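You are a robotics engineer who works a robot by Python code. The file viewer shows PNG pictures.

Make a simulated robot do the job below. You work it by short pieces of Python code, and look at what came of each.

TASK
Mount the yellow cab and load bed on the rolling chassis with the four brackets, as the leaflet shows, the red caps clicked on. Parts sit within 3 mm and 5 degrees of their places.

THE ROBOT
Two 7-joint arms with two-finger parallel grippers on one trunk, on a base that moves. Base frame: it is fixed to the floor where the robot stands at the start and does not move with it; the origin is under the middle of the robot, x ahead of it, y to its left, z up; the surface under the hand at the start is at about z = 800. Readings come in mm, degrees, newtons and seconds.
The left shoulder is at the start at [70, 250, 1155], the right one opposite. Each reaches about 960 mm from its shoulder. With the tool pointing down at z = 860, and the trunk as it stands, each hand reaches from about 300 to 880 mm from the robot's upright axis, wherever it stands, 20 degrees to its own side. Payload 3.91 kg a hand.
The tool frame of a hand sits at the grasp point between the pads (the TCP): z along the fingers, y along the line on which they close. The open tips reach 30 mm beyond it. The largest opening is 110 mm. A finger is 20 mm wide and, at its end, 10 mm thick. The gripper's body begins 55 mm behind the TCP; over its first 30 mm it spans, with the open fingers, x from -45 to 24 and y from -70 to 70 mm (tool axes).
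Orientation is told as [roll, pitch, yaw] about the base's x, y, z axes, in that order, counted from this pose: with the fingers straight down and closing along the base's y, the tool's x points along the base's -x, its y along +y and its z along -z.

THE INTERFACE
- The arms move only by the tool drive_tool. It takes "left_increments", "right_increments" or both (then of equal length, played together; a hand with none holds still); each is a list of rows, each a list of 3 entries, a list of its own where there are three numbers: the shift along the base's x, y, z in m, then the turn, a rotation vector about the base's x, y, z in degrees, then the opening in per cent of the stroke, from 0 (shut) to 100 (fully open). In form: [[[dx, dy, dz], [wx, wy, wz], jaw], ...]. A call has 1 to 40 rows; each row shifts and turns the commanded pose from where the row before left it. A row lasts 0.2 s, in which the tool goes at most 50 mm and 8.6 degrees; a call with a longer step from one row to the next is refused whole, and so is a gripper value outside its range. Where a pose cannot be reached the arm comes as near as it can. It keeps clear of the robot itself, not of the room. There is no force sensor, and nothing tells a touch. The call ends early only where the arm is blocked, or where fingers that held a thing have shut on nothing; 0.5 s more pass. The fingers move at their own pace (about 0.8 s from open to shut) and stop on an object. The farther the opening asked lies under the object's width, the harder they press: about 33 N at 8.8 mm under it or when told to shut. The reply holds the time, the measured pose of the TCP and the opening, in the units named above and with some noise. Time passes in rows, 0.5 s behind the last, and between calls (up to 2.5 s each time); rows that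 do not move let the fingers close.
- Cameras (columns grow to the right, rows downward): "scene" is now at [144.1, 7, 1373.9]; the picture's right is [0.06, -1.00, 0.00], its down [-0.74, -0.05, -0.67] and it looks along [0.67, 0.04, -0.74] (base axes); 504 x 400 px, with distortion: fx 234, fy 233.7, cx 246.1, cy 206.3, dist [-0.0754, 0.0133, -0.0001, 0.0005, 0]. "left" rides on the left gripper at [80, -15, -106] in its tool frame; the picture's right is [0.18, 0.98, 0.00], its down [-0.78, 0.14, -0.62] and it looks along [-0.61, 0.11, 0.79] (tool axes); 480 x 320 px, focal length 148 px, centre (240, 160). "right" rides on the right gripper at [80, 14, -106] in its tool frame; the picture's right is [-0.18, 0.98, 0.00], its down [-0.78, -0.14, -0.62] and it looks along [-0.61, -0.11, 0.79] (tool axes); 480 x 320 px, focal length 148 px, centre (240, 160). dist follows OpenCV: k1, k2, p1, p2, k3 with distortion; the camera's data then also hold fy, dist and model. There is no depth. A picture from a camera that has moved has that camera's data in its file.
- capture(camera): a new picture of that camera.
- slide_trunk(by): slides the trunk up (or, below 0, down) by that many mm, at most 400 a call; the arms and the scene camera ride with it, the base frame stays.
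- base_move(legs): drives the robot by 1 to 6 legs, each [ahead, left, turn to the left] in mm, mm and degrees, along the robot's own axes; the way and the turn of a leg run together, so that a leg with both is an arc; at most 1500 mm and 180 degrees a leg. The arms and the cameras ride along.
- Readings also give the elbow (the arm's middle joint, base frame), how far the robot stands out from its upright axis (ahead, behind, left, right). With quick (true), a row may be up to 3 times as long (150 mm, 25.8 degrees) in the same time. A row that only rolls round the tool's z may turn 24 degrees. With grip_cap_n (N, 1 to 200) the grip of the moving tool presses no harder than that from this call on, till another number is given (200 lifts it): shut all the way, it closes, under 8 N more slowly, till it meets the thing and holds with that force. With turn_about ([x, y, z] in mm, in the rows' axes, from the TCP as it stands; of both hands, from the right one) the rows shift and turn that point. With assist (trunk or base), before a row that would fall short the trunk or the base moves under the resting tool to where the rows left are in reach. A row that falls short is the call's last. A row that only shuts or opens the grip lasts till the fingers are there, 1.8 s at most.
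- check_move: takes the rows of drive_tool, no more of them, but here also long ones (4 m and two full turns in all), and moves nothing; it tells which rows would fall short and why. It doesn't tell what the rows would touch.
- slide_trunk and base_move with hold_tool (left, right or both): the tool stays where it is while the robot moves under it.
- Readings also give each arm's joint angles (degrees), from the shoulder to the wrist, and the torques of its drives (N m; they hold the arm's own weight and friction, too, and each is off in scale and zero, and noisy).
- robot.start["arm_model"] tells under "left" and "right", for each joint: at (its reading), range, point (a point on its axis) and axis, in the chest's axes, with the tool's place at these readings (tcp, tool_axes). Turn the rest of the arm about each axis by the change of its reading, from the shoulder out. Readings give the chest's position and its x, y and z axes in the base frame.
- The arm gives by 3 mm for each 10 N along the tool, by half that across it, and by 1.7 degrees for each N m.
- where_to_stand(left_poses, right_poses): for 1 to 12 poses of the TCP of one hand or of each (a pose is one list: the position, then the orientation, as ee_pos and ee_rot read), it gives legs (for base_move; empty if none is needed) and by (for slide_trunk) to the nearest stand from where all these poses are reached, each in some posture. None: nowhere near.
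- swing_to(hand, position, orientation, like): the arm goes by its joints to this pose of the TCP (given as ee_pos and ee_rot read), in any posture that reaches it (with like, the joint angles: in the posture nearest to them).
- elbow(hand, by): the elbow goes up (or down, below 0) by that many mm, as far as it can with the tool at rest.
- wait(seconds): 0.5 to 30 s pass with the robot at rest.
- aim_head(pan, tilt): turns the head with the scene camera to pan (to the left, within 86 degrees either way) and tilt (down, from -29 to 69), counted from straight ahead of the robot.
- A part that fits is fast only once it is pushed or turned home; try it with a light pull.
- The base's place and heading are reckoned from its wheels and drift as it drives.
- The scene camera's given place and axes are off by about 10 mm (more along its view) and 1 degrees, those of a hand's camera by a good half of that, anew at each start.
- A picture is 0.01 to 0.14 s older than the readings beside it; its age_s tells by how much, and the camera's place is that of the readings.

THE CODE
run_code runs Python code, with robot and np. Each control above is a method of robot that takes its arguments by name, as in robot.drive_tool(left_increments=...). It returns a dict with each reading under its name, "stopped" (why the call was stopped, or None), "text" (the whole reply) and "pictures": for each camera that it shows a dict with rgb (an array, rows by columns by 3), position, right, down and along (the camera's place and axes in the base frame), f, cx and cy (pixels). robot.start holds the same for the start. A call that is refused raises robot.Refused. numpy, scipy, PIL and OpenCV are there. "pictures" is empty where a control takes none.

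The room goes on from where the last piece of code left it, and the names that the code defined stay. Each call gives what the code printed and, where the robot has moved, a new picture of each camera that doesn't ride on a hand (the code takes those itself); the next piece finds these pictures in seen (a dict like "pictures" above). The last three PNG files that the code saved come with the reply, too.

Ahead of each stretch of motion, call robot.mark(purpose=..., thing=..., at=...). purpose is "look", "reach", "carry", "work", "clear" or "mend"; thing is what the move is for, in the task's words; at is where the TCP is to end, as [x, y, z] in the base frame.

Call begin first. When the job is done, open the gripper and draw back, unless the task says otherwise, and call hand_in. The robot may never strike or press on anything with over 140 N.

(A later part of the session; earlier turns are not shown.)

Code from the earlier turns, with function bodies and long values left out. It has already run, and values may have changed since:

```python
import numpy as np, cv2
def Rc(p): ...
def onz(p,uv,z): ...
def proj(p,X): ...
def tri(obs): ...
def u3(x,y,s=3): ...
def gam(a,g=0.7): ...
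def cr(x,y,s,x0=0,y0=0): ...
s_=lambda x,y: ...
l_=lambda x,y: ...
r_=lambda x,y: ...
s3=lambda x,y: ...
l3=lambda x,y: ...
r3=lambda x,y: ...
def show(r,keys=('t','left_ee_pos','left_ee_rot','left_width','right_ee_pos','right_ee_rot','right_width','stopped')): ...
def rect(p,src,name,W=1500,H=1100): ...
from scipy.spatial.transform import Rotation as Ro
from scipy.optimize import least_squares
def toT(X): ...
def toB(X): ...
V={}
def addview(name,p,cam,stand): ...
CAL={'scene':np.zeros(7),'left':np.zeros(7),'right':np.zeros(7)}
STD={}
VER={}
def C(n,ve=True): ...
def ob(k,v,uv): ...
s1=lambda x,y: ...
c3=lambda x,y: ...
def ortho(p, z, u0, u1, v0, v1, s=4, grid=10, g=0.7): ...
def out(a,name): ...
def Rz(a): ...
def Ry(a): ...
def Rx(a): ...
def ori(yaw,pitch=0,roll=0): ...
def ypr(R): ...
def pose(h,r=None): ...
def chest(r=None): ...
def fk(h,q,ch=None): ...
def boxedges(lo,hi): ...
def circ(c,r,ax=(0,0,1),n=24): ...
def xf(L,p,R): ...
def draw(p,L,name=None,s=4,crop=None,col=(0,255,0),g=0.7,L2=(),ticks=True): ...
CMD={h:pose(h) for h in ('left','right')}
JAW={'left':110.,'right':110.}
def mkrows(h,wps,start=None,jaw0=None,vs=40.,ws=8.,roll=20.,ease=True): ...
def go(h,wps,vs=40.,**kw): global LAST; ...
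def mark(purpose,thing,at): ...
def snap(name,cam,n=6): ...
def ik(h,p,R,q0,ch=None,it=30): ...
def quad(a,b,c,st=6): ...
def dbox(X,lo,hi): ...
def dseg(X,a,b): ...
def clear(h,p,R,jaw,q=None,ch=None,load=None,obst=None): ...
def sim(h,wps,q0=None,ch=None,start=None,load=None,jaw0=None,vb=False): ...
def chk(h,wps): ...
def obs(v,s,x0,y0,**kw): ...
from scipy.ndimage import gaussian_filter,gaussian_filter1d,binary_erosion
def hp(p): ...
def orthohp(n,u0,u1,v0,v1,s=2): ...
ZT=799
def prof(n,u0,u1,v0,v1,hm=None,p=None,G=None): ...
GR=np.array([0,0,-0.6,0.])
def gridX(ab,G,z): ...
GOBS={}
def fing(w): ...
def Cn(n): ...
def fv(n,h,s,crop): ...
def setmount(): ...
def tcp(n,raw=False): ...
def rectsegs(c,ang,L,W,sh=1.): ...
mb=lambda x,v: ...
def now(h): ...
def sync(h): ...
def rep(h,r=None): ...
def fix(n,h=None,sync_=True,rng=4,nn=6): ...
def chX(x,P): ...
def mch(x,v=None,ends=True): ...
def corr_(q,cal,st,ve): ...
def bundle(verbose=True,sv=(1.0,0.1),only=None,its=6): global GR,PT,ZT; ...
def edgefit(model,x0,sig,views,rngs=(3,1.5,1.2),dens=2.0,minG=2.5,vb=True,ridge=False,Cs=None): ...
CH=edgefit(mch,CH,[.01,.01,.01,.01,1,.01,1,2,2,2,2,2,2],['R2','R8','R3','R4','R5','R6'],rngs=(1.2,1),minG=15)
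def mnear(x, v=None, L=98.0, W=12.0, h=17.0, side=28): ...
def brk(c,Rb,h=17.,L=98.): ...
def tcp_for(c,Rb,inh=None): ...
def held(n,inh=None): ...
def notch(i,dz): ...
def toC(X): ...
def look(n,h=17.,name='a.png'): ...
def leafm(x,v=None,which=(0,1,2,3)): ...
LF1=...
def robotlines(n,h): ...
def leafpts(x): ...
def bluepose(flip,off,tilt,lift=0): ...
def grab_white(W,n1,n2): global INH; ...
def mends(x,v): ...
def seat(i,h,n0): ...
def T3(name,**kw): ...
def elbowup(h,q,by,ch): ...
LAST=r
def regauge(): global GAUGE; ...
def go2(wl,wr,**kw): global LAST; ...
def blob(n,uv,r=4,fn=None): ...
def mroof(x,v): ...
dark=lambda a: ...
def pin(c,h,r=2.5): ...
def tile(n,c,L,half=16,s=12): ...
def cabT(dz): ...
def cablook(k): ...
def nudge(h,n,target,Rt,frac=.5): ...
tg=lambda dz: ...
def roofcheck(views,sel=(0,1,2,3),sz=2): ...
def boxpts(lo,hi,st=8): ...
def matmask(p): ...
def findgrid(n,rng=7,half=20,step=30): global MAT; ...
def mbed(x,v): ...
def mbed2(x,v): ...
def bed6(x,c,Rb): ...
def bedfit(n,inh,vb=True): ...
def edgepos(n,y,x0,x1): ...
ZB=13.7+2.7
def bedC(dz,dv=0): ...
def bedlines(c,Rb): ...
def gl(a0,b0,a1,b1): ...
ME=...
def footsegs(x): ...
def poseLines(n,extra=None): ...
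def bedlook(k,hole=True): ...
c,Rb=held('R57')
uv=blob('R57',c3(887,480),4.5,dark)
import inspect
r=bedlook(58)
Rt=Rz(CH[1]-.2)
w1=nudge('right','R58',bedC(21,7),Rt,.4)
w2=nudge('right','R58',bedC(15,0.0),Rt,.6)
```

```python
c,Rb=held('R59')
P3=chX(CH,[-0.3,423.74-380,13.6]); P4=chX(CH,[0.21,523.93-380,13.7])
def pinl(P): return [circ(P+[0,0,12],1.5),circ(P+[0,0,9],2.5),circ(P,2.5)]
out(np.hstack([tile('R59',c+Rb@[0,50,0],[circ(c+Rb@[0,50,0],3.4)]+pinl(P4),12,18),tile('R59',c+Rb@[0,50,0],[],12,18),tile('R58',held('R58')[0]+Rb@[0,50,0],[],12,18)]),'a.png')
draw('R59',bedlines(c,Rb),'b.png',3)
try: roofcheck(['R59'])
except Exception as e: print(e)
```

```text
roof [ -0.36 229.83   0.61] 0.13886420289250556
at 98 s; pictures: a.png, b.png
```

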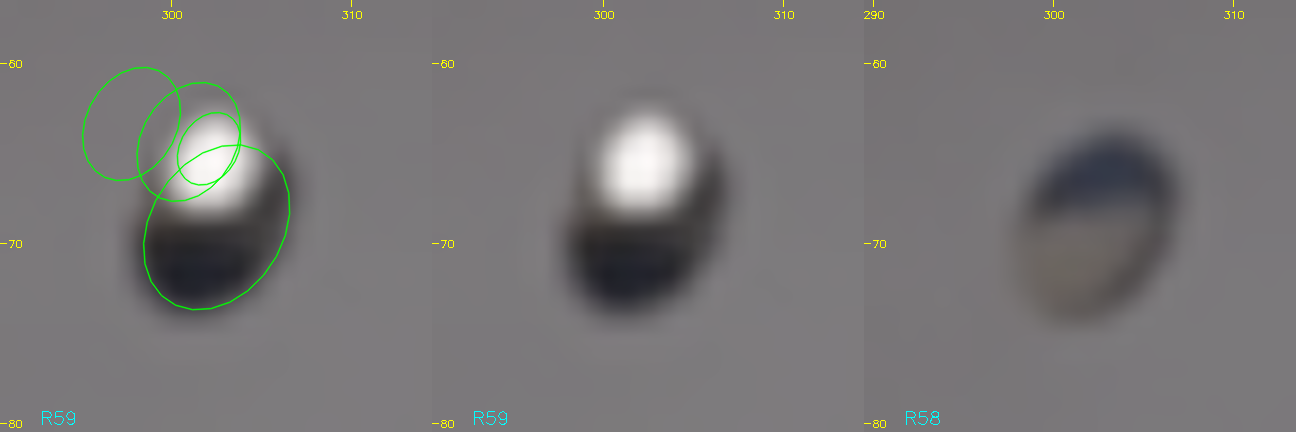

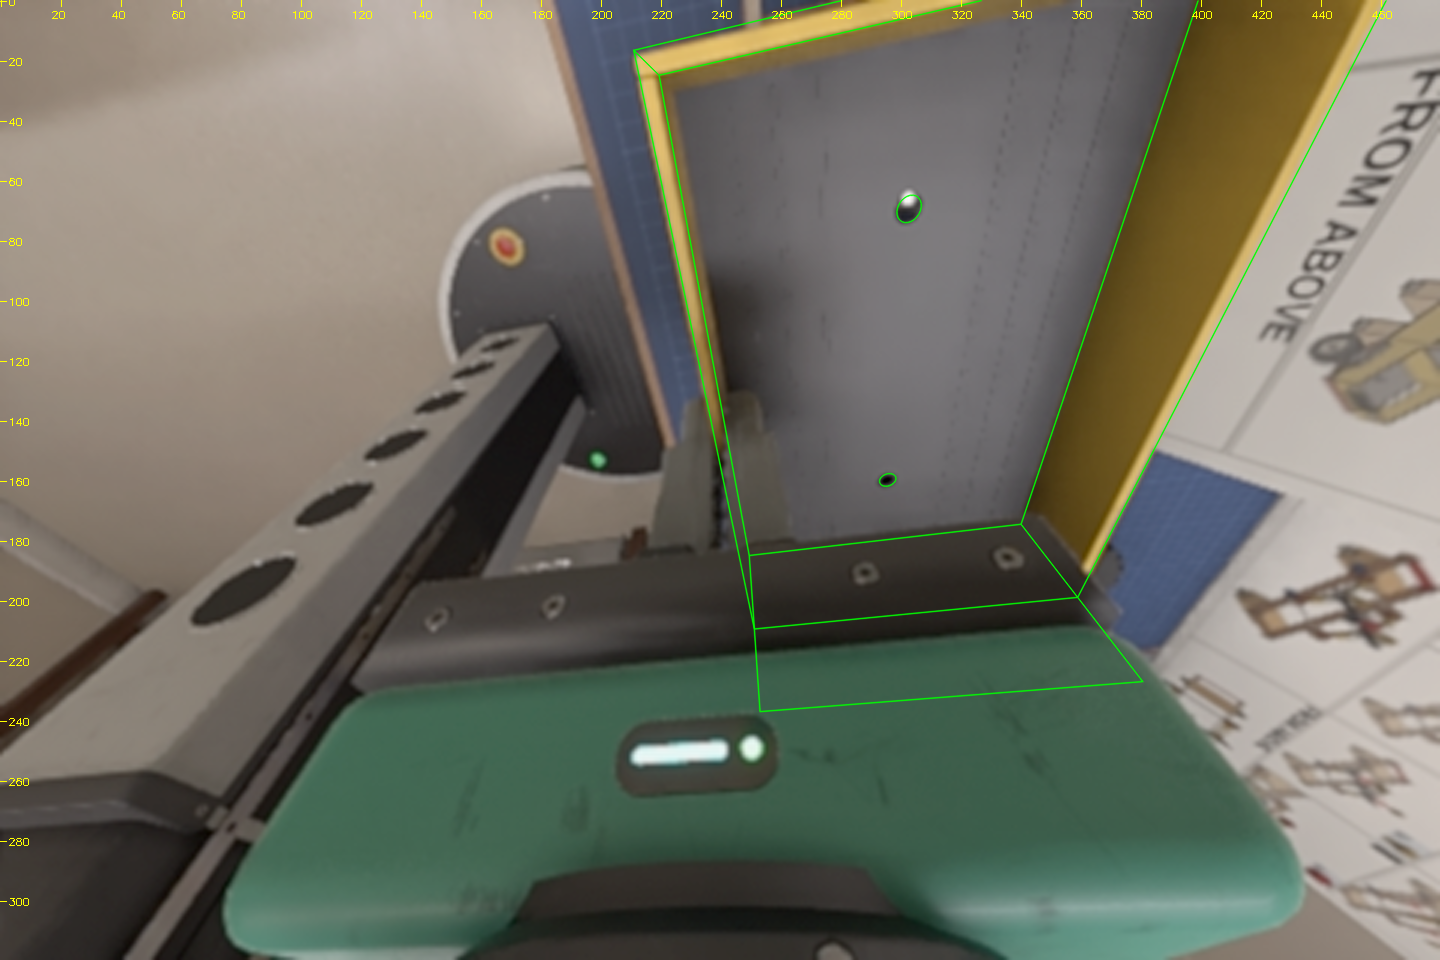

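```python
w=nudge('right','R59',bedC(13,0.2)+[-0.2,0,0],Rt,.3)
print(w[0]-CMD['right'][0])
go('right',[(w[0],w[1],0,2)])
bedlook(60)
roofcheck(['S60'])
c,Rb=held('R60')
out(np.hstack([tile('R60',c+Rb@[0,50,0],[circ(c+Rb@[0,50,0],3.4)]+pinl(P4),12,18),tile('R60',c+Rb@[0,-50,0],[circ(c+Rb@[0,-50,0],3.4)]+pinl(P3),12,18),tile('S60',c+Rb@[0,-50,0],[circ(c+Rb@[0,-50,0],3.4)]+pinl(P3),12,18)]),'a.png')
```

```text
[ 0.88  2.75 -1.47]
right t 98.3 pos [363.45 475.28 940.51] ypr [-90.95  -0.27   0.28] w 2.5 | cmd-meas [ 1.19 -4.56  0.42] [0.1  0.09 0.06] | stopped None
   q [64.4, -15.8, -107.5, 97.7, -116.2, 84.5, 29.8] tau [16.46, -8.81, 10.34, 5.16, -0.36, -0.01, -0.11] elbow [ 522.  143. 1181.] chest [ 116.  267. 1348.]
R60 lines 49 [-1.02 -0.81 -0.04 -0.02  0.01 -0.03] +- [0.39 0.36 0.69 0.08 0.08 0.05] med 0.0754865048016395
cmd-tcp [ 0.14 -1.06  0.38]
S60 grid 26 ver [-0.3  -0.    0.53 -0.01  0.   -0.02]
held [ -0.28 474.99  12.73] [-0.08 -0.28 -0.16] front [ -0.42 424.99  29.2 ] rear [ -0.14 524.99  29.05]
scene hole [ -0.01 427.08  27.9 ]
roof [ -0.75 230.43   2.21] -0.2752495480402197
at 98 s; pictures: scene, b.png, a.png
```

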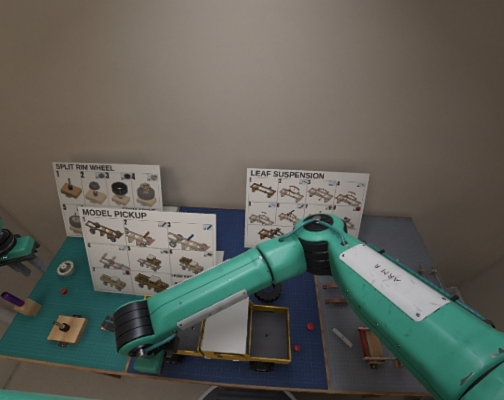

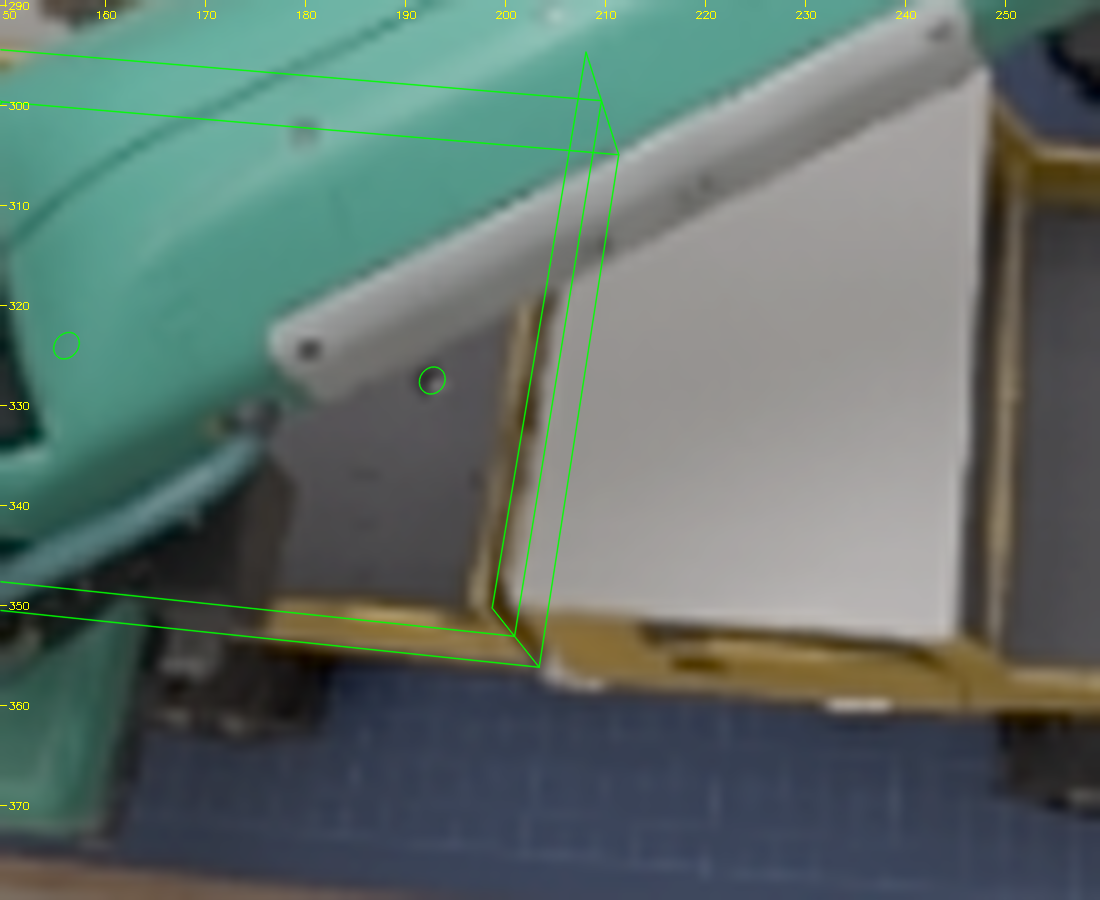

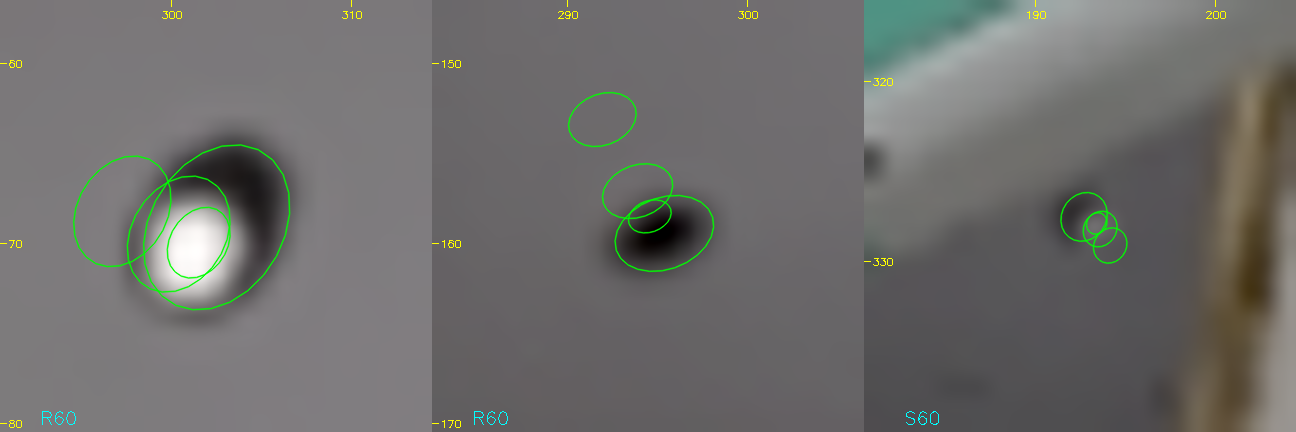

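```python
p,R=CMD['right']
go('right',[(p+[0.1,-1.1,-1.0],R,0,2),(p+[0.1,-1.1,-4.5],R,0,2)])
bedlook(61)
def pinview(k):
    c,Rb=held(f'R{k}')
    out(np.hstack([tile(f'R{k}',c+Rb@[0,50,0],[circ(c+Rb@[0,50,0],3.4)]+pinl(P4)[:1],12,18),tile(f'R{k}',c+Rb@[0,-50,0],[circ(c+Rb@[0,-50,0],3.4)]+pinl(P3)[:1],12,18),tile(f'S{k}',c+Rb@[0,-50,0],[circ(c+Rb@[0,-50,0],3.4)]+pinl(P3)[:1],12,18)]),'a.png')
pinview(61)
```

```text
right t 99.3 pos [363.75 473.34 937.19] ypr [-90.91  -0.33   0.27] w 2.5 | cmd-meas [ 0.84 -2.66 -1.14] [ 0.07 -0.02 -0.03] | stopped None
   q [64.2, -15.5, -107.9, 97.6, -116.6, 84.1, 29.7] tau [16.18, -7.72, 10.46, 5.35, -0.34, -0.18, -0.1] elbow [ 521.  143. 1176.] chest [ 116.  267. 1348.]
R61 lines 49 [-0.78 -0.59 -0.59 -0.01 -0.   -0.04] +- [0.38 0.34 0.75 0.08 0.07 0.05] med 0.10621087044793781
cmd-tcp [-0.45  0.59 -0.61]
S61 grid 26 ver [-0.27 -0.03  0.5  -0.01  0.01 -0.03]
held [  0.29 473.3    8.83] [-0.13 -0.29 -0.13] front [  0.17 423.3   25.34] rear [  0.4  523.3   25.12]
scene hole [  0.87 424.15  24.04]
at 99 s; pictures: scene, b.png, a.png
```

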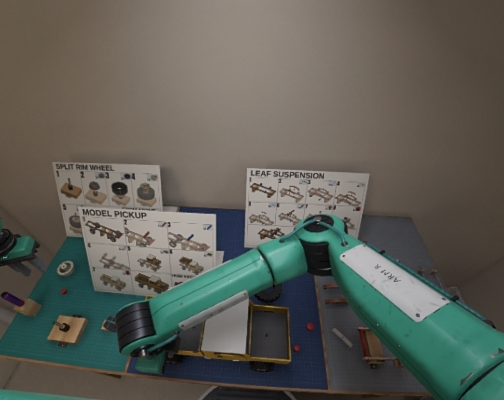

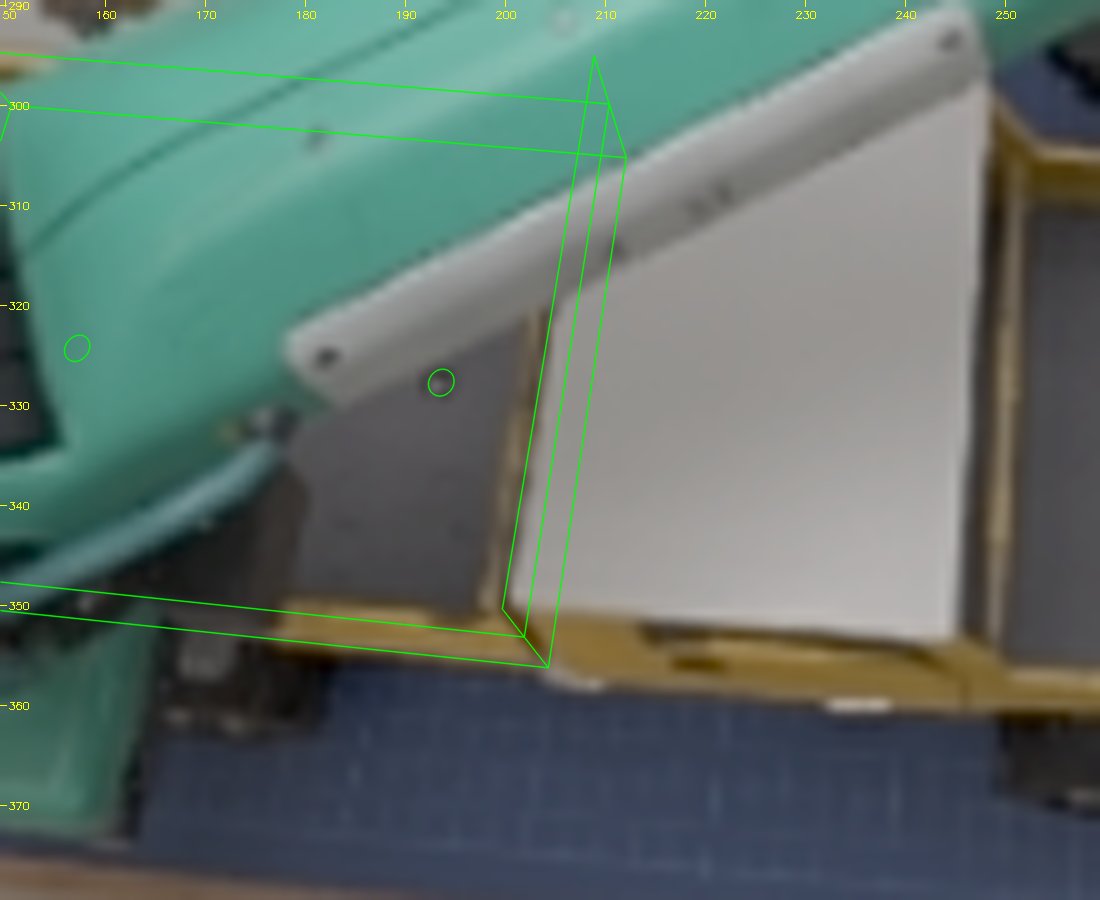

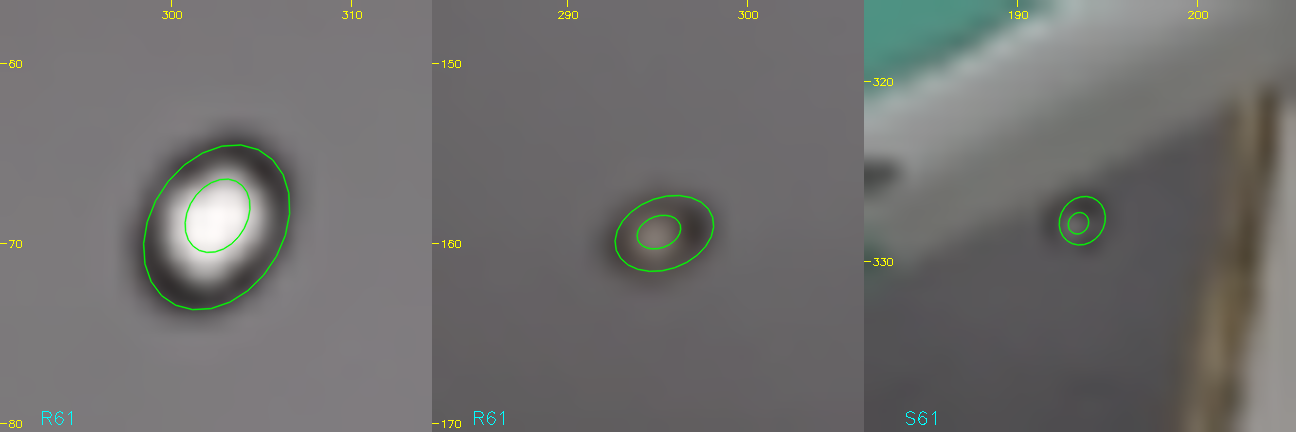

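```python
p,R=CMD['right']
go('right',[(p+[-0.3,0.3,-9.8],R,0,3)])
bedlook(62); pinview(62)
```

```text
right t 100.7 pos [361.64 472.84 927.97] ypr [-91.08  -0.09   0.19] w 2.5 | cmd-meas [ 3.11 -2.44 -1.11] [-0.21 -0.09  0.15] | stopped None
   q [62.7, -15.2, -108.1, 97.0, -118.0, 84.1, 29.4] tau [15.11, -7.69, 9.33, 4.28, -0.01, -0.04, -0.09] elbow [ 518.  140. 1168.] chest [ 116.  266. 1348.]
R62 lines 52 [ 0.07  0.07 -0.35  0.01 -0.04 -0.12] +- [0.39 0.32 0.7  0.08 0.08 0.05] med 0.1010855611337389
cmd-tcp [ 1.01  0.09 -0.79]
S62 grid 28 ver [-0.24 -0.04  0.48 -0.01  0.01 -0.02]
held [ -1.04 473.41  -0.2 ] [ 0.13 -0.25 -0.38] front [ -1.37 423.41  16.08] rear [ -0.71 523.41  16.31]
scene hole [ -0.56 421.99  14.78]
at 101 s; pictures: scene, b.png, a.png
```

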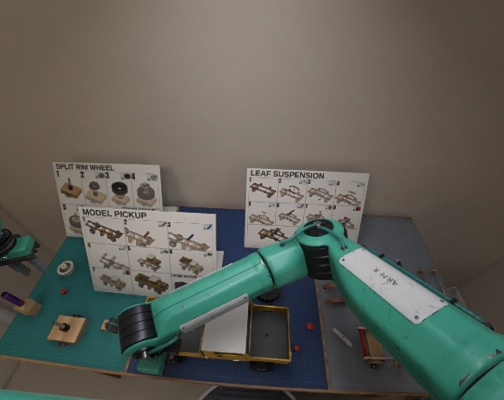

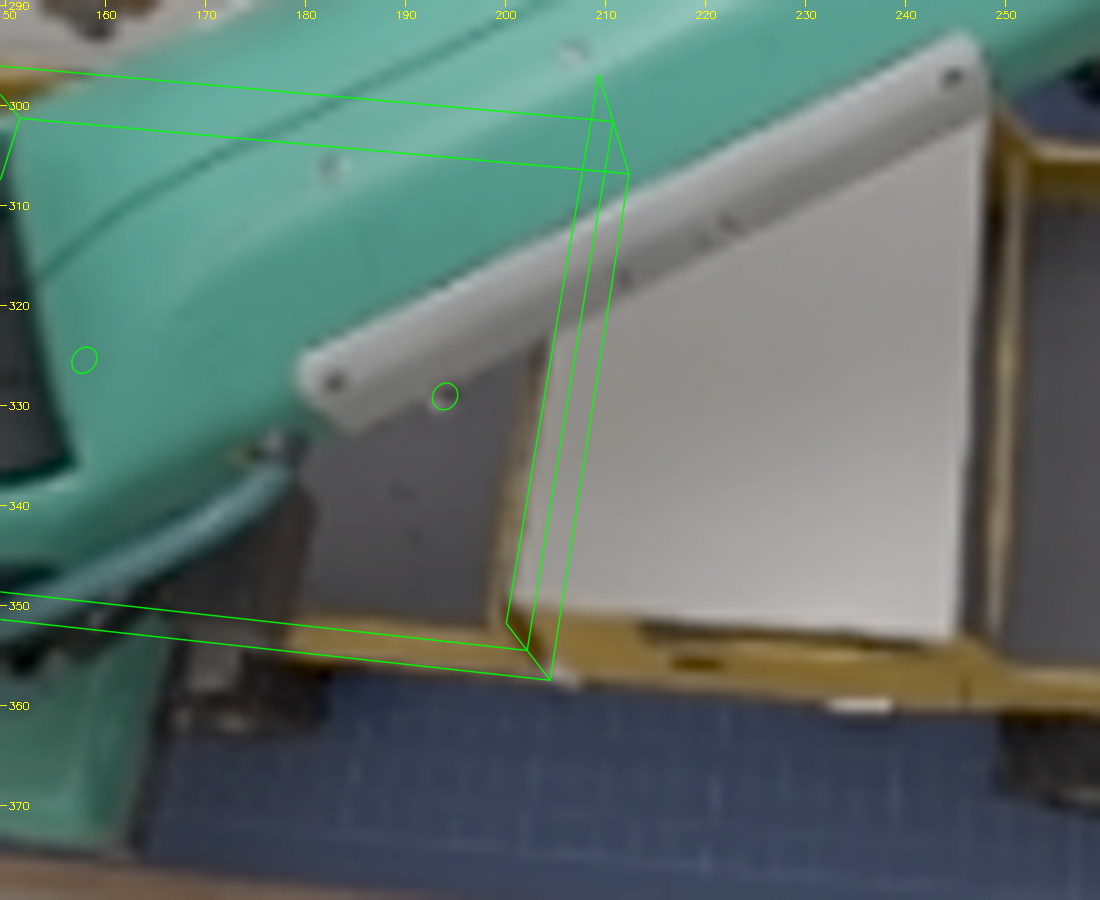

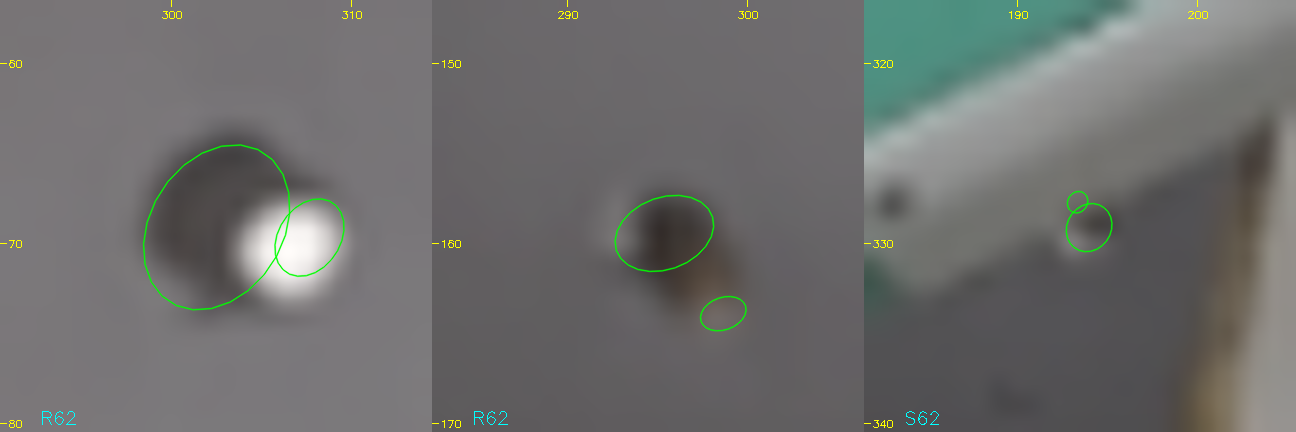

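```python
caps={'A':np.array([412,138,806.]),'C':np.array([413,628,806.]),'D':np.array([528,914,806.]),'B':np.array([475,92,806.])}
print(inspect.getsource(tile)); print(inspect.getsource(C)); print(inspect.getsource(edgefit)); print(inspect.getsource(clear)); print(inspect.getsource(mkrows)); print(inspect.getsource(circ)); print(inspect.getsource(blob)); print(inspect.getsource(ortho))
def redness(n,X):
    try: uv=proj(C(n),X)
    except Exception: return None
    im=V[n]['rgb'] if 'rgb' in V[n] else None
    if im is None: return None
    H,W=im.shape[:2]
    if not(3<uv[0]<W-3 and 3<uv[1]<H-3): return None
    px=im[int(round(uv[1])),int(round(uv[0]))].astype(float)
    return px
print(V['R62'].keys())
for k,X in caps.items():
    L=[]
    for n in V:
        px=redness(n,X)
        if px is not None and px[0]>1.5*px[1] and px[0]>1.5*px[2]:
            cc=C(n); L.append((round(np.linalg.norm(cc['p']-X)) if 'p' in cc else 0,n))
    print(k,sorted(L)[:14])
```

```text
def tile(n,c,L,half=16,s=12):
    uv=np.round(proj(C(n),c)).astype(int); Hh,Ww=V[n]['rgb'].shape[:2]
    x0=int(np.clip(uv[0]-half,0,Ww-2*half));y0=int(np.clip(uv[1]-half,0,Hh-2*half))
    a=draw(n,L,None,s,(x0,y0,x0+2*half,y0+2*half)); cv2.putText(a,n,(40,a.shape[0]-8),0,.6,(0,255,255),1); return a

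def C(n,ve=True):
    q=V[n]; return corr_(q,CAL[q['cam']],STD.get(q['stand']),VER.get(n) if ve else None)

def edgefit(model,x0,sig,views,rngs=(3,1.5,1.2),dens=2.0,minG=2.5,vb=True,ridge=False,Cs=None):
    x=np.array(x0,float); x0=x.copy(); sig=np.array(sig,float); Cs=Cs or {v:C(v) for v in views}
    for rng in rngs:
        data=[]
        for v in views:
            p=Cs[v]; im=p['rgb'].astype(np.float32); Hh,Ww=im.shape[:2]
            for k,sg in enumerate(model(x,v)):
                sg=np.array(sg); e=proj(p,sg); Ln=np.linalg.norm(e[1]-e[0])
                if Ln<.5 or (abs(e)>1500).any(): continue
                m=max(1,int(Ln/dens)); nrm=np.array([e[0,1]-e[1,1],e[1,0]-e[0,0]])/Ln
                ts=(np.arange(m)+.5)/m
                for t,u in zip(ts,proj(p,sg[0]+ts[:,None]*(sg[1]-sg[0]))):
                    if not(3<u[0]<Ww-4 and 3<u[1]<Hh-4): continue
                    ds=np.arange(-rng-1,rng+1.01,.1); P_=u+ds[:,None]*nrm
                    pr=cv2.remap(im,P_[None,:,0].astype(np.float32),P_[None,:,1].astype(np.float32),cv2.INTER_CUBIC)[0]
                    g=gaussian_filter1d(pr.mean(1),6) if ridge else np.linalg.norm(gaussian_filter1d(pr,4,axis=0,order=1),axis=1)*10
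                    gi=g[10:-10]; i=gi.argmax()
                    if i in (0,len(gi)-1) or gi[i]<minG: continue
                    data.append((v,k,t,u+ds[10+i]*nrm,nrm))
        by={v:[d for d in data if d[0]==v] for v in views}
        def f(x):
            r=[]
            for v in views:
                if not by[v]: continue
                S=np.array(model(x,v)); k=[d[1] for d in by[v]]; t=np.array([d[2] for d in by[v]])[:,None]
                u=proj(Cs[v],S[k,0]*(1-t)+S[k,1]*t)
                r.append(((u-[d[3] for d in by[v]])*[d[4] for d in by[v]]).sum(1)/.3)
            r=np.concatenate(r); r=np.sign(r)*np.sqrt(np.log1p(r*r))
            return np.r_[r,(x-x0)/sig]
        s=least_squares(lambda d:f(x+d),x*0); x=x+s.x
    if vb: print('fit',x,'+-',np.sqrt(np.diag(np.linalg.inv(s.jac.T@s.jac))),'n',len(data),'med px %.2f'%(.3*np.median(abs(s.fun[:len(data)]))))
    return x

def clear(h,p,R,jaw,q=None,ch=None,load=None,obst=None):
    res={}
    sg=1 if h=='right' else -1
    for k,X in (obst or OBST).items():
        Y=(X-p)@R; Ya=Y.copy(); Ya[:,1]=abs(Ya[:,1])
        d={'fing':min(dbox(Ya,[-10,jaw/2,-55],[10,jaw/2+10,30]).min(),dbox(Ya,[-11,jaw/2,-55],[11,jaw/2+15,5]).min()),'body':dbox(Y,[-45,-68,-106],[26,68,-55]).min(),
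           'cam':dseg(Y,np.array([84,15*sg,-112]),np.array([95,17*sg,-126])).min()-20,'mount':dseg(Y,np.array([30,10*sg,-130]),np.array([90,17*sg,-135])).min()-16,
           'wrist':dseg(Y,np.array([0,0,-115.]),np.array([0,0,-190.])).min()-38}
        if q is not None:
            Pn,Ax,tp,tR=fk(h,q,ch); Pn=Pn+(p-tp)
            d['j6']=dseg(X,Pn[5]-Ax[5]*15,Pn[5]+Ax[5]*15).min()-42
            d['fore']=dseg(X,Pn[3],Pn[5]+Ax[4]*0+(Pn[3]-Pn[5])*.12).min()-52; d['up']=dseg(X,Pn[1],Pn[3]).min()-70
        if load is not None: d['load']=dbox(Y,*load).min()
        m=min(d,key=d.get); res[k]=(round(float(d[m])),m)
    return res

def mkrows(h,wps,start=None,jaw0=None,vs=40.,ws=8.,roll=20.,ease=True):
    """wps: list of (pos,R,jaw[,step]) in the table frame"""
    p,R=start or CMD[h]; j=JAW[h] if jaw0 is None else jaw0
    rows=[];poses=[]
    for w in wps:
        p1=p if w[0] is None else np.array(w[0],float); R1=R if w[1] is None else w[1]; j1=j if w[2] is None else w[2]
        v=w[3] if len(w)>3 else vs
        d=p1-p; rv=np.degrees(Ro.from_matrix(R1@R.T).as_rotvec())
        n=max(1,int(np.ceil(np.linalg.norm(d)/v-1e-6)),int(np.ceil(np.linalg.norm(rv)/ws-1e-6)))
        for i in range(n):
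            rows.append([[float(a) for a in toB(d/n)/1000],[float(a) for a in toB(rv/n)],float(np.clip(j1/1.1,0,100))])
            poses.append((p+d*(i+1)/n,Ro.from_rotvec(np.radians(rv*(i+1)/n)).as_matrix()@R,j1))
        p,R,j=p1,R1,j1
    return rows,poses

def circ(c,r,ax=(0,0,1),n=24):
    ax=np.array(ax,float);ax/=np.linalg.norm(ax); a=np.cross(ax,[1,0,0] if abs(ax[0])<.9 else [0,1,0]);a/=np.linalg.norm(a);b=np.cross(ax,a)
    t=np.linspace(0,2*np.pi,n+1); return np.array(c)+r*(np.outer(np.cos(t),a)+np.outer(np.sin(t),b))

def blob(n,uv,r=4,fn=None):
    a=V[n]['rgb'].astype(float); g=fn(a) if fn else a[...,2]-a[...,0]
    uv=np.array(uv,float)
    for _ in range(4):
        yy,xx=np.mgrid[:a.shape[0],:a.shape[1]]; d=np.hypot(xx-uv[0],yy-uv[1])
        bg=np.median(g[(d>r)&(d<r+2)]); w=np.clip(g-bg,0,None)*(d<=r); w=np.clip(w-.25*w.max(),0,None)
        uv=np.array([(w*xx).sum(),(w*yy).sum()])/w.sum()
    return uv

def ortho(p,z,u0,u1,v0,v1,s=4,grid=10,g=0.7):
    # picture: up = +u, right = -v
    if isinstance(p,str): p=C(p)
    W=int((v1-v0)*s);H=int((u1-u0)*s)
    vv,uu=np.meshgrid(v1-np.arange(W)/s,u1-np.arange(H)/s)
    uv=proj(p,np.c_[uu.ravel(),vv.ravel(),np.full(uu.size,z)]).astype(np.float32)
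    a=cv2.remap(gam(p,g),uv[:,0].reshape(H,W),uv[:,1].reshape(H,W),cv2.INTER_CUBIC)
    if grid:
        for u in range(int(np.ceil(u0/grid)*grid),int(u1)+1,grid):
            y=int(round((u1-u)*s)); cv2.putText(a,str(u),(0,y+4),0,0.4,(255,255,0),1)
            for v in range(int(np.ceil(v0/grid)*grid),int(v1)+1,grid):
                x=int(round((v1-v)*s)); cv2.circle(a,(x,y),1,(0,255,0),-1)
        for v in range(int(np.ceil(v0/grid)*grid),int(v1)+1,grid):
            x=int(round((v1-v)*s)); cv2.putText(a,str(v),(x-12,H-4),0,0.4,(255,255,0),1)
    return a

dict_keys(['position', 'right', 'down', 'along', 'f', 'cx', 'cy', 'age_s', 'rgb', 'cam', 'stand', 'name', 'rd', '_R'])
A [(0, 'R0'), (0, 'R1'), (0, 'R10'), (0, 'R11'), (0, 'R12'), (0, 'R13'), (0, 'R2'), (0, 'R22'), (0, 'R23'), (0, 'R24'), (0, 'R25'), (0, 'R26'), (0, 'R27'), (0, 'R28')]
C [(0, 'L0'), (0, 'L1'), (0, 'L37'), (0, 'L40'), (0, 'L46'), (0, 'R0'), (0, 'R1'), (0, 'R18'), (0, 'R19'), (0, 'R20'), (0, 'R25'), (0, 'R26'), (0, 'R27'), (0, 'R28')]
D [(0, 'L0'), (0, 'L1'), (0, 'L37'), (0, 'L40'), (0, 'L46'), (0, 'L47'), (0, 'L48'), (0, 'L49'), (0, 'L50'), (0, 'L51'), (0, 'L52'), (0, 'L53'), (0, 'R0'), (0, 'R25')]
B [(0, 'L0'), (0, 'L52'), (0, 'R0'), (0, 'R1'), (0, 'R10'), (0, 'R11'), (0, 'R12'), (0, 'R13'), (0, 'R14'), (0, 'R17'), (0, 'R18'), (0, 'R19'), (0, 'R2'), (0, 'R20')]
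at 101 s; pictures: none, as the robot has not moved
```

```python
CV={}
for k,X in caps.items():
    L=[]
    for n in V:
        px=redness(n,X)
        if px is not None and px[0]>1.5*px[1] and px[0]>1.5*px[2]:
            cc=C(n); d=X-toT(cc['position']); 
            if d@toT(cc['along'])<0: continue
            s=np.linalg.norm(proj(cc,X+[1,0,0])-proj(cc,X))+np.linalg.norm(proj(cc,X+[0,1,0])-proj(cc,X))+np.linalg.norm(proj(cc,X+[0,0,1])-proj(cc,X))
            L.append((round(float(s),2),n,round(np.linalg.norm(d)),round(np.degrees(np.arctan2(-d[2],np.hypot(d[0],d[1]))))))
    CV[k]=sorted(L,reverse=True); print(k,CV[k][:16])
rows=[]
for k in 'ACDB':
    rows.append(np.hstack([tile(e[1],caps[k],[],16,8) for e in CV[k][:6]]))
out(np.vstack(rows),'a.png')
```

```text
A [(3.14, 'R23', 222, 40), (3.13, 'R24', 223, 40), (2.34, 'R22', 249, 47), (2.17, 'R28', 598, 20), (2.08, 'R27', 602, 21), (2.01, 'R36', 508, 24), (2.01, 'R26', 602, 22), (1.94, 'R35', 511, 25), (1.9, 'R34', 514, 26), (1.81, 'R25', 616, 24), (1.81, 'R12', 338, 35), (1.81, 'R11', 338, 35), (1.76, 'R29', 618, 24), (1.75, 'R10', 343, 36), (1.72, 'R33', 522, 28), (1.7, 'R9', 347, 37)]
C [(2.97, 'R20', 303, 47), (2.81, 'R19', 309, 48), (2.67, 'R18', 314, 49), (2.2, 'R33', 356, 43), (2.08, 'R37', 364, 44), (2.06, 'R28', 344, 36), (1.98, 'R27', 349, 38), (1.92, 'R26', 353, 39), (1.7, 'R25', 372, 41), (1.67, 'R29', 375, 42), (1.57, 'R1', 531, 63), (1.28, 'L46', 439, 48), (1.25, 'L1', 564, 48), (1.24, 'L37', 565, 48), (1.13, 'R0', 644, 47), (0.97, 'S8', 716, 52)]
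D [(2.09, 'R25', 545, 27), (2.06, 'R29', 546, 28), (1.23, 'L53', 506, 34), (1.22, 'L51', 658, 26), (1.22, 'L50', 659, 26), (1.21, 'L49', 660, 27), (1.2, 'L48', 662, 27), (1.18, 'L47', 665, 27), (1.12, 'L46', 674, 29), (1.07, 'L52', 681, 30), (0.97, 'R0', 877, 32), (0.89, 'S37', 898, 39), (0.89, 'S14', 900, 39), (0.88, 'S8', 901, 39), (0.88, 'S4', 901, 39), (0.88, 'S3', 901, 39)]
B [(2.86, 'R14', 503, 22), (2.35, 'R23', 281, 31), (2.34, 'R24', 282, 31), (1.89, 'R22', 303, 37), (1.78, 'R28', 666, 18), (1.72, 'R27', 669, 19), (1.72, 'R20', 491, 27), (1.67, 'R26', 669, 19), (1.64, 'R19', 495, 28), (1.63, 'L0', 751, 34), (1.6, 'R18', 498, 28), (1.59, 'R34', 581, 23), (1.54, 'R12', 403, 29), (1.54, 'R11', 403, 29), (1.52, 'R25', 683, 21), (1.5, 'R10', 407, 30)]
at 101 s; pictures: a.png
```

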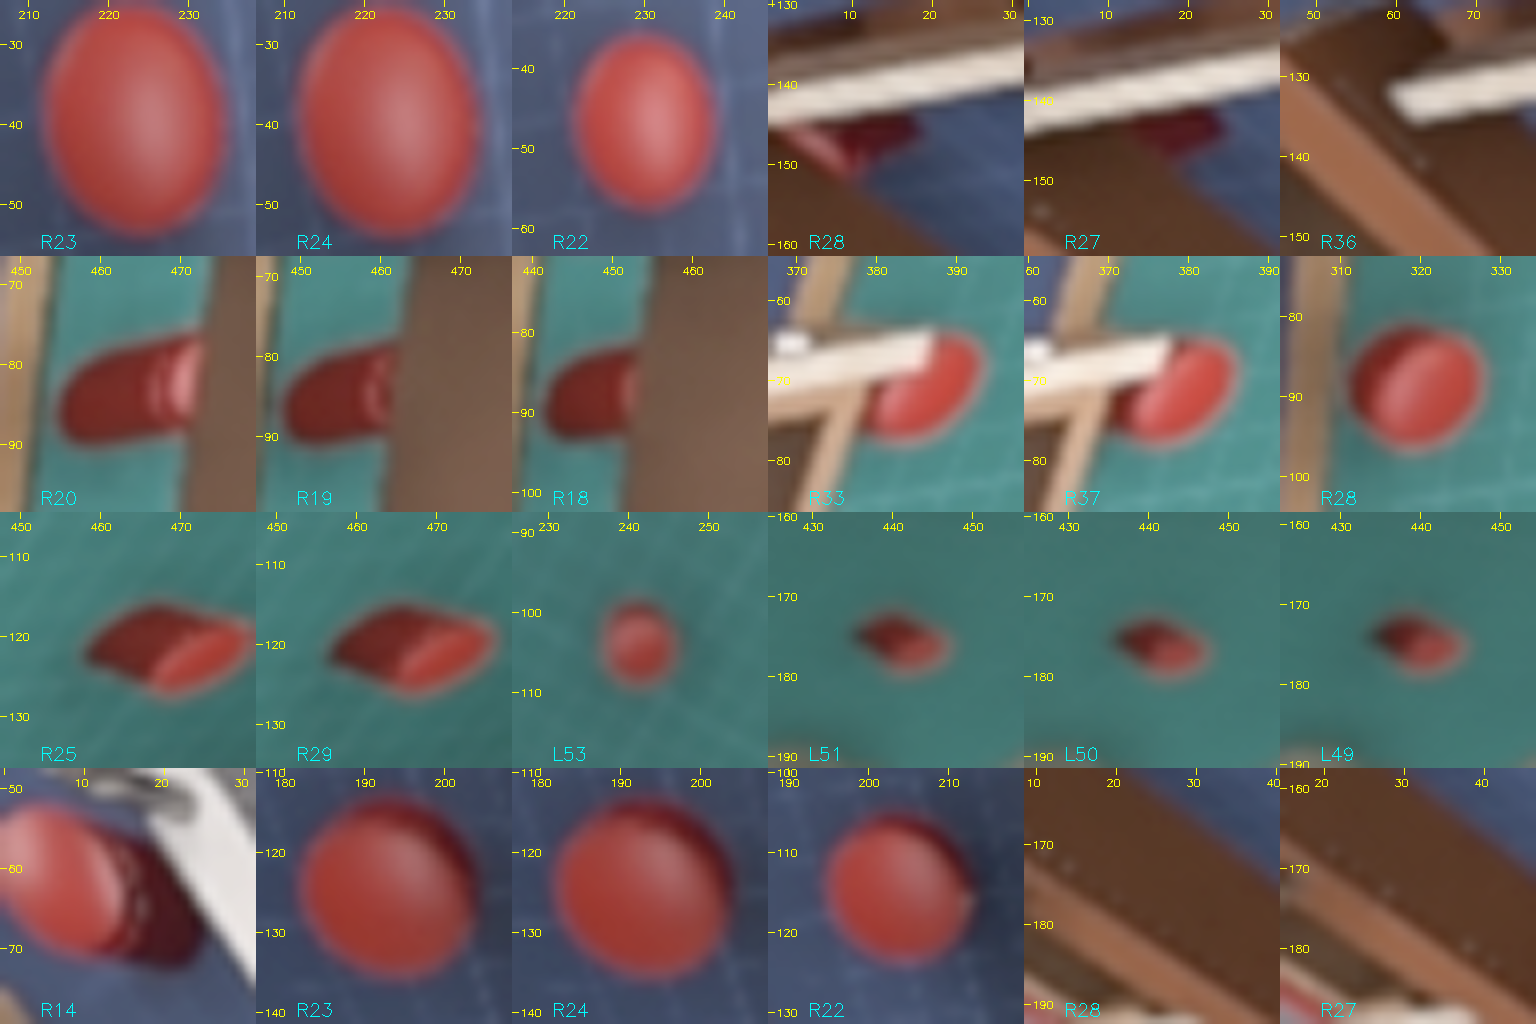

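```python
from scipy.spatial import ConvexHull
def capsil(x,v,z0=None,dome=1.5):
    # x=(u,v,r,h[,z0])
    z0=x[4] if len(x)>4 else (ZT if z0 is None else z0)
    cc=C(v); cp=cc['position']; a0=np.arctan2(cp[1]-x[1],cp[0]-x[0]); D=np.hypot(cp[1]-x[1],cp[0]-x[0])
    al=np.arccos(min(1,x[2]/D)) if D>x[2] else 1e-3
    P=lambda a,z:np.array([x[0]+x[2]*np.cos(a),x[1]+x[2]*np.sin(a),z])
    lo=[P(a0+t,z0) for t in np.linspace(-al,al,13)]; hi=[P(a0+t,z0+x[3]) for t in np.linspace(al,2*np.pi-al,21)]
    pts=lo+hi+[lo[0]]
    return [[pts[i],pts[i+1]] for i in range(len(pts)-1)]
rows=[]
for k in 'ACD':
    X=caps[k]; L=[]
    for e in CV[k]:
        n=e[1]; d=X-C(n)['position']; L.append((n,round(np.linalg.norm(d)),round(np.degrees(np.arctan2(-d[2],np.hypot(d[0],d[1]))))))
    print(k,L[:40])
    rows.append(np.hstack([tile(e[1],caps[k],[],12,6) for e in CV[k][6:16]])); rows.append(np.hstack([tile(e[1],caps[k],[],12,6) for e in CV[k][16:26]]))
out(np.vstack(rows),'a.png')
```

```text
A [('R23', 144, 85), ('R24', 144, 85), ('R22', 183, 87), ('R28', 453, 27), ('R27', 457, 28), ('R36', 369, 34), ('R26', 458, 29), ('R35', 374, 35), ('R34', 378, 36), ('R25', 475, 31), ('R12', 231, 57), ('R11', 231, 57), ('R29', 478, 32), ('R10', 238, 58), ('R33', 389, 38), ('R9', 244, 59), ('R37', 397, 39), ('R8', 272, 64), ('R13', 270, 62), ('R5', 359, 29), ('R2', 390, 57), ('R40', 486, 68), ('S8', 664, 58), ('S4', 665, 58), ('S37', 661, 58), ('S3', 665, 58), ('S2', 665, 58), ('S14', 664, 58), ('S1', 665, 58), ('R1', 491, 74), ('R0', 480, 79), ('S0', 632, 63), ('S62', 785, 75), ('S61', 786, 75), ('S60', 786, 75), ('S59', 786, 75), ('S58', 786, 75), ('S57', 786, 75), ('S53', 785, 75), ('S52', 784, 75)]
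C [('R20', 354, 39), ('R19', 360, 40), ('R18', 364, 40), ('R33', 315, 50), ('R37', 321, 51), ('R28', 232, 62), ('R27', 239, 63), ('R26', 247, 63), ('R25', 269, 66), ('R29', 274, 67), ('R1', 590, 53), ('L46', 455, 46), ('L1', 437, 72), ('L37', 439, 73), ('R0', 751, 39), ('S8', 657, 59), ('S37', 653, 59), ('S3', 657, 59), ('S14', 656, 59), ('S1', 657, 59), ('S4', 657, 59), ('S2', 657, 59), ('L40', 625, 82), ('S53', 850, 63), ('S52', 851, 63), ('S51', 850, 63), ('S50', 851, 63), ('S49', 851, 63), ('S48', 851, 63), ('S47', 851, 63), ('S46', 851, 63), ('S42', 850, 63), ('S41', 850, 63), ('S40', 849, 63), ('S0', 845, 42), ('L0', 478, 61)]
D [('R25', 482, 31), ('R29', 484, 31), ('L53', 300, 73), ('L51', 688, 25), ('L50', 689, 25), ('L49', 691, 25), ('L48', 693, 26), ('L47', 696, 26), ('L46', 703, 28), ('L52', 711, 29), ('R0', 996, 28), ('S37', 843, 42), ('S14', 845, 42), ('S8', 846, 42), ('S4', 846, 42), ('S3', 846, 42), ('S2', 846, 42), ('S1', 846, 42), ('L37', 462, 65), ('L1', 460, 65), ('S62', 1024, 48), ('S61', 1024, 48), ('S60', 1024, 48), ('S59', 1025, 48), ('S58', 1024, 48), ('S57', 1024, 48), ('S53', 1027, 48), ('S52', 1028, 48), ('S51', 1028, 48), ('S50', 1028, 48), ('S49', 1028, 48), ('S48', 1028, 48), ('S47', 1028, 48), ('S46', 1028, 48), ('S42', 1027, 48), ('S41', 1027, 48), ('S40', 1025, 48), ('L40', 677, 66), ('L0', 668, 39)]
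at 101 s; pictures: a.png
```

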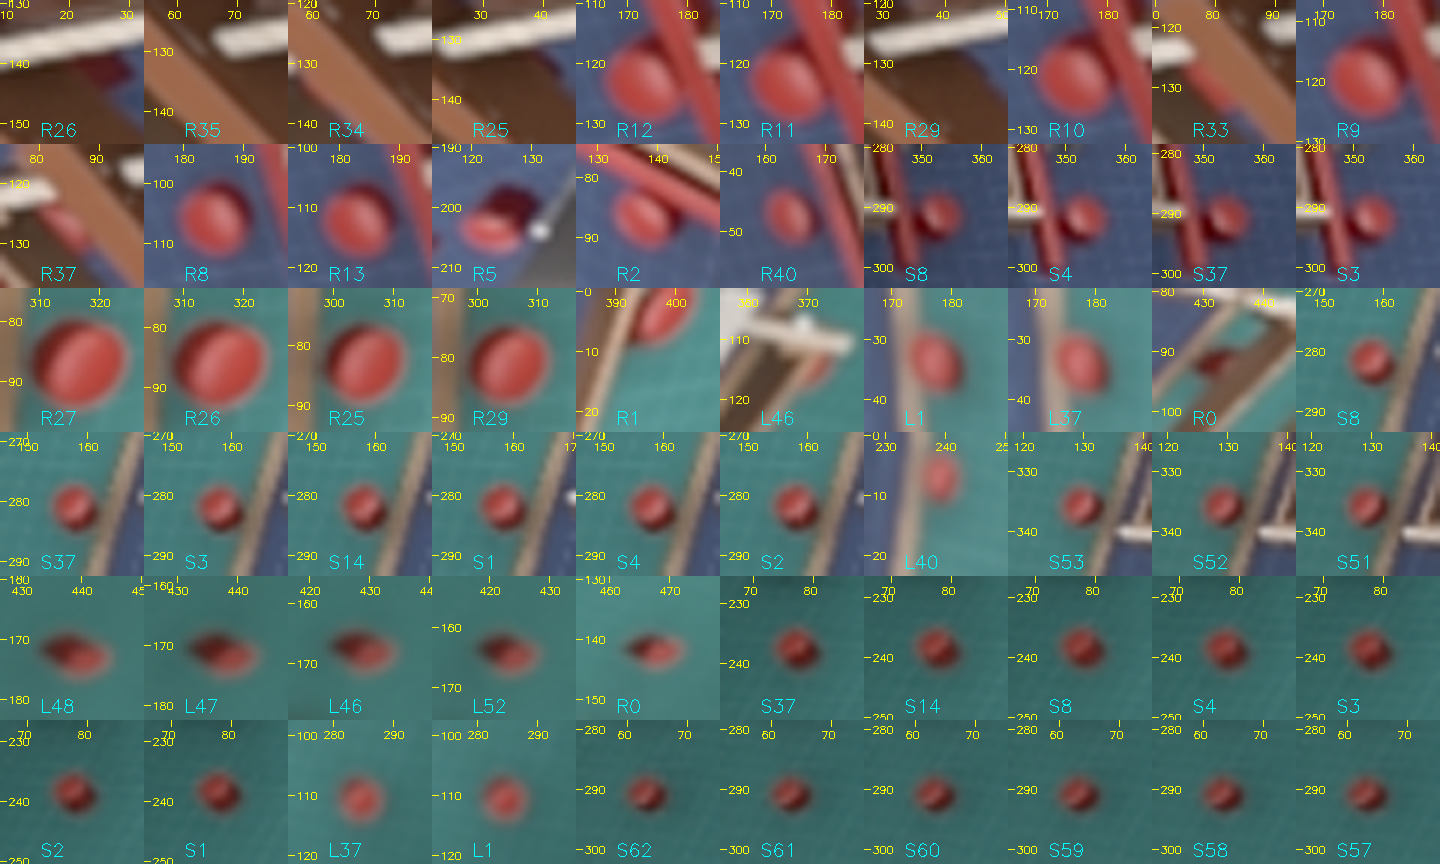

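```python
vs={'A':['R23','R24','R22','R8','R13','R5','S62','R40'],'C':['R28','R27','R26','R25','R29','S8','S53','S37'],'D':['R25','R29','L53','L51','L48','S37','S62','L37'],'B':['R23','R22','R14','S62','R8']}
CAP={};rows=[]
for k in 'ACDB':
    CAP[k]=edgefit(capsil,[caps[k][0],caps[k][1],9 if k!='B' else 11,12],[5,5,3,5],vs[k],dens=1.0)
    if k!='B': rows.append(np.hstack([tile(n,caps[k],capsil(CAP[k],n),16,6) for n in vs[k]]))
out(np.vstack(rows),'a.png')
# leaflet best view
print([n for n in V])
```

```text
fit [411.71 138.9    8.03  14.49] +- [0.03 0.03 0.02 0.17] n 322 med px 0.18
fit [413.33 628.67   7.89  10.29] +- [0.08 0.1  0.07 0.37] n 218 med px 0.11
fit [528.35 913.91   7.17  13.99] +- [0.1  0.16 0.06 0.2 ] n 205 med px 0.17
fit [473.82  92.11  10.1   10.48] +- [0.07 0.07 0.06 0.24] n 190 med px 0.20
['S0', 'L0', 'R0', 'S1', 'L1', 'R1', 'R2', 'S2', 'R3', 'S3', 'R4', 'S4', 'R5', 'R6', 'R7', 'R8', 'S8', 'R9', 'R10', 'R11', 'R12', 'R13', 'R14', 'S14', 'R15', 'R16', 'R17', 'R18', 'R19', 'R20', 'R21', 'R22', 'R23', 'R24', 'R25', 'R26', 'R27', 'R28', 'R29', 'R30', 'R31', 'R32', 'R33', 'R34', 'R35', 'R36', 'R37', 'S37', 'L37', 'S40', 'R40', 'L40', 'L41', 'R41', 'S41', 'L42', 'S42', 'L43', 'L44', 'L45', 'L46', 'S46', 'L47', 'S47', 'L48', 'S48', 'L49', 'S49', 'L50', 'S50', 'L51', 'S51', 'L52', 'S52', 'L53', 'R53', 'S53', 'R54', 'R55', 'R56', 'R57', 'S57', 'R58', 'S58', 'R59', 'S59', 'R60', 'S60', 'R61', 'S61', 'R62', 'S62']
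at 101 s; pictures: a.png
```

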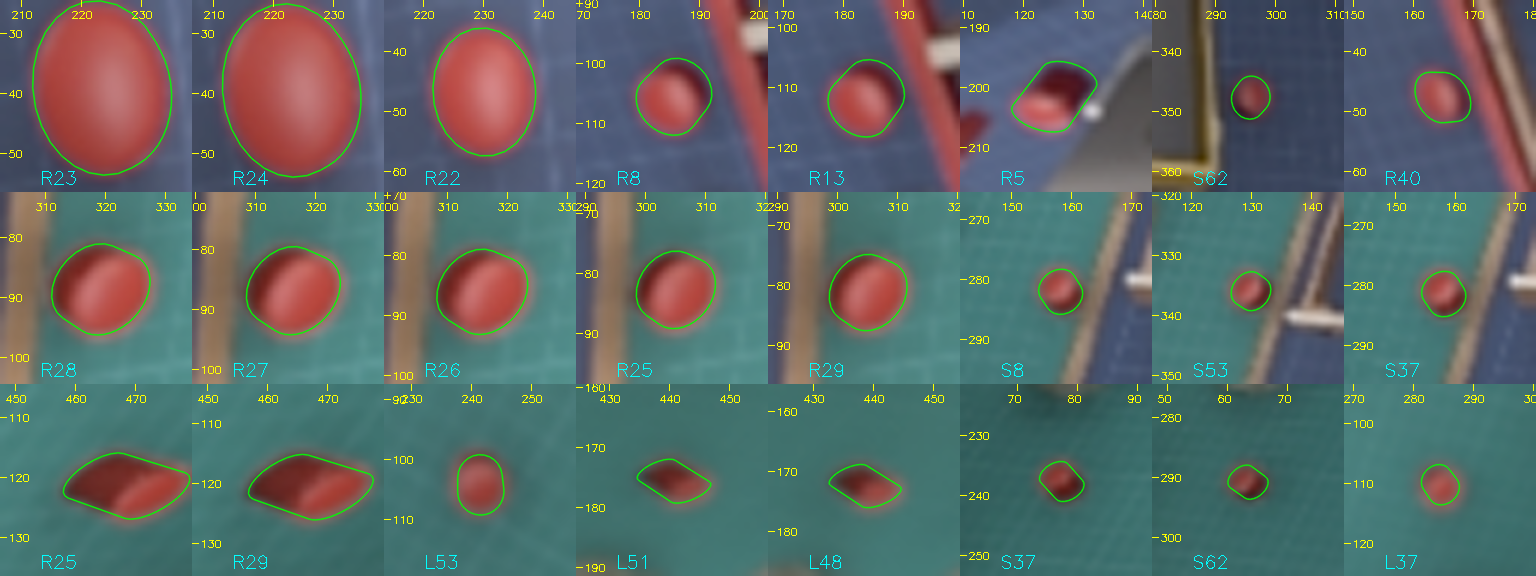

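```python
a=ortho('S37',ZT+36,320,540,150,620,3,20)
b=ortho('S62',ZT+36,320,540,150,620,3,20)
out(np.vstack([a,b]),'a.png')
draw('R37',[],'b.png',3)
draw('S0',[],'c.png',6,(60,130,300,300))
```

```text
at 101 s; pictures: a.png, b.png, c.png
```

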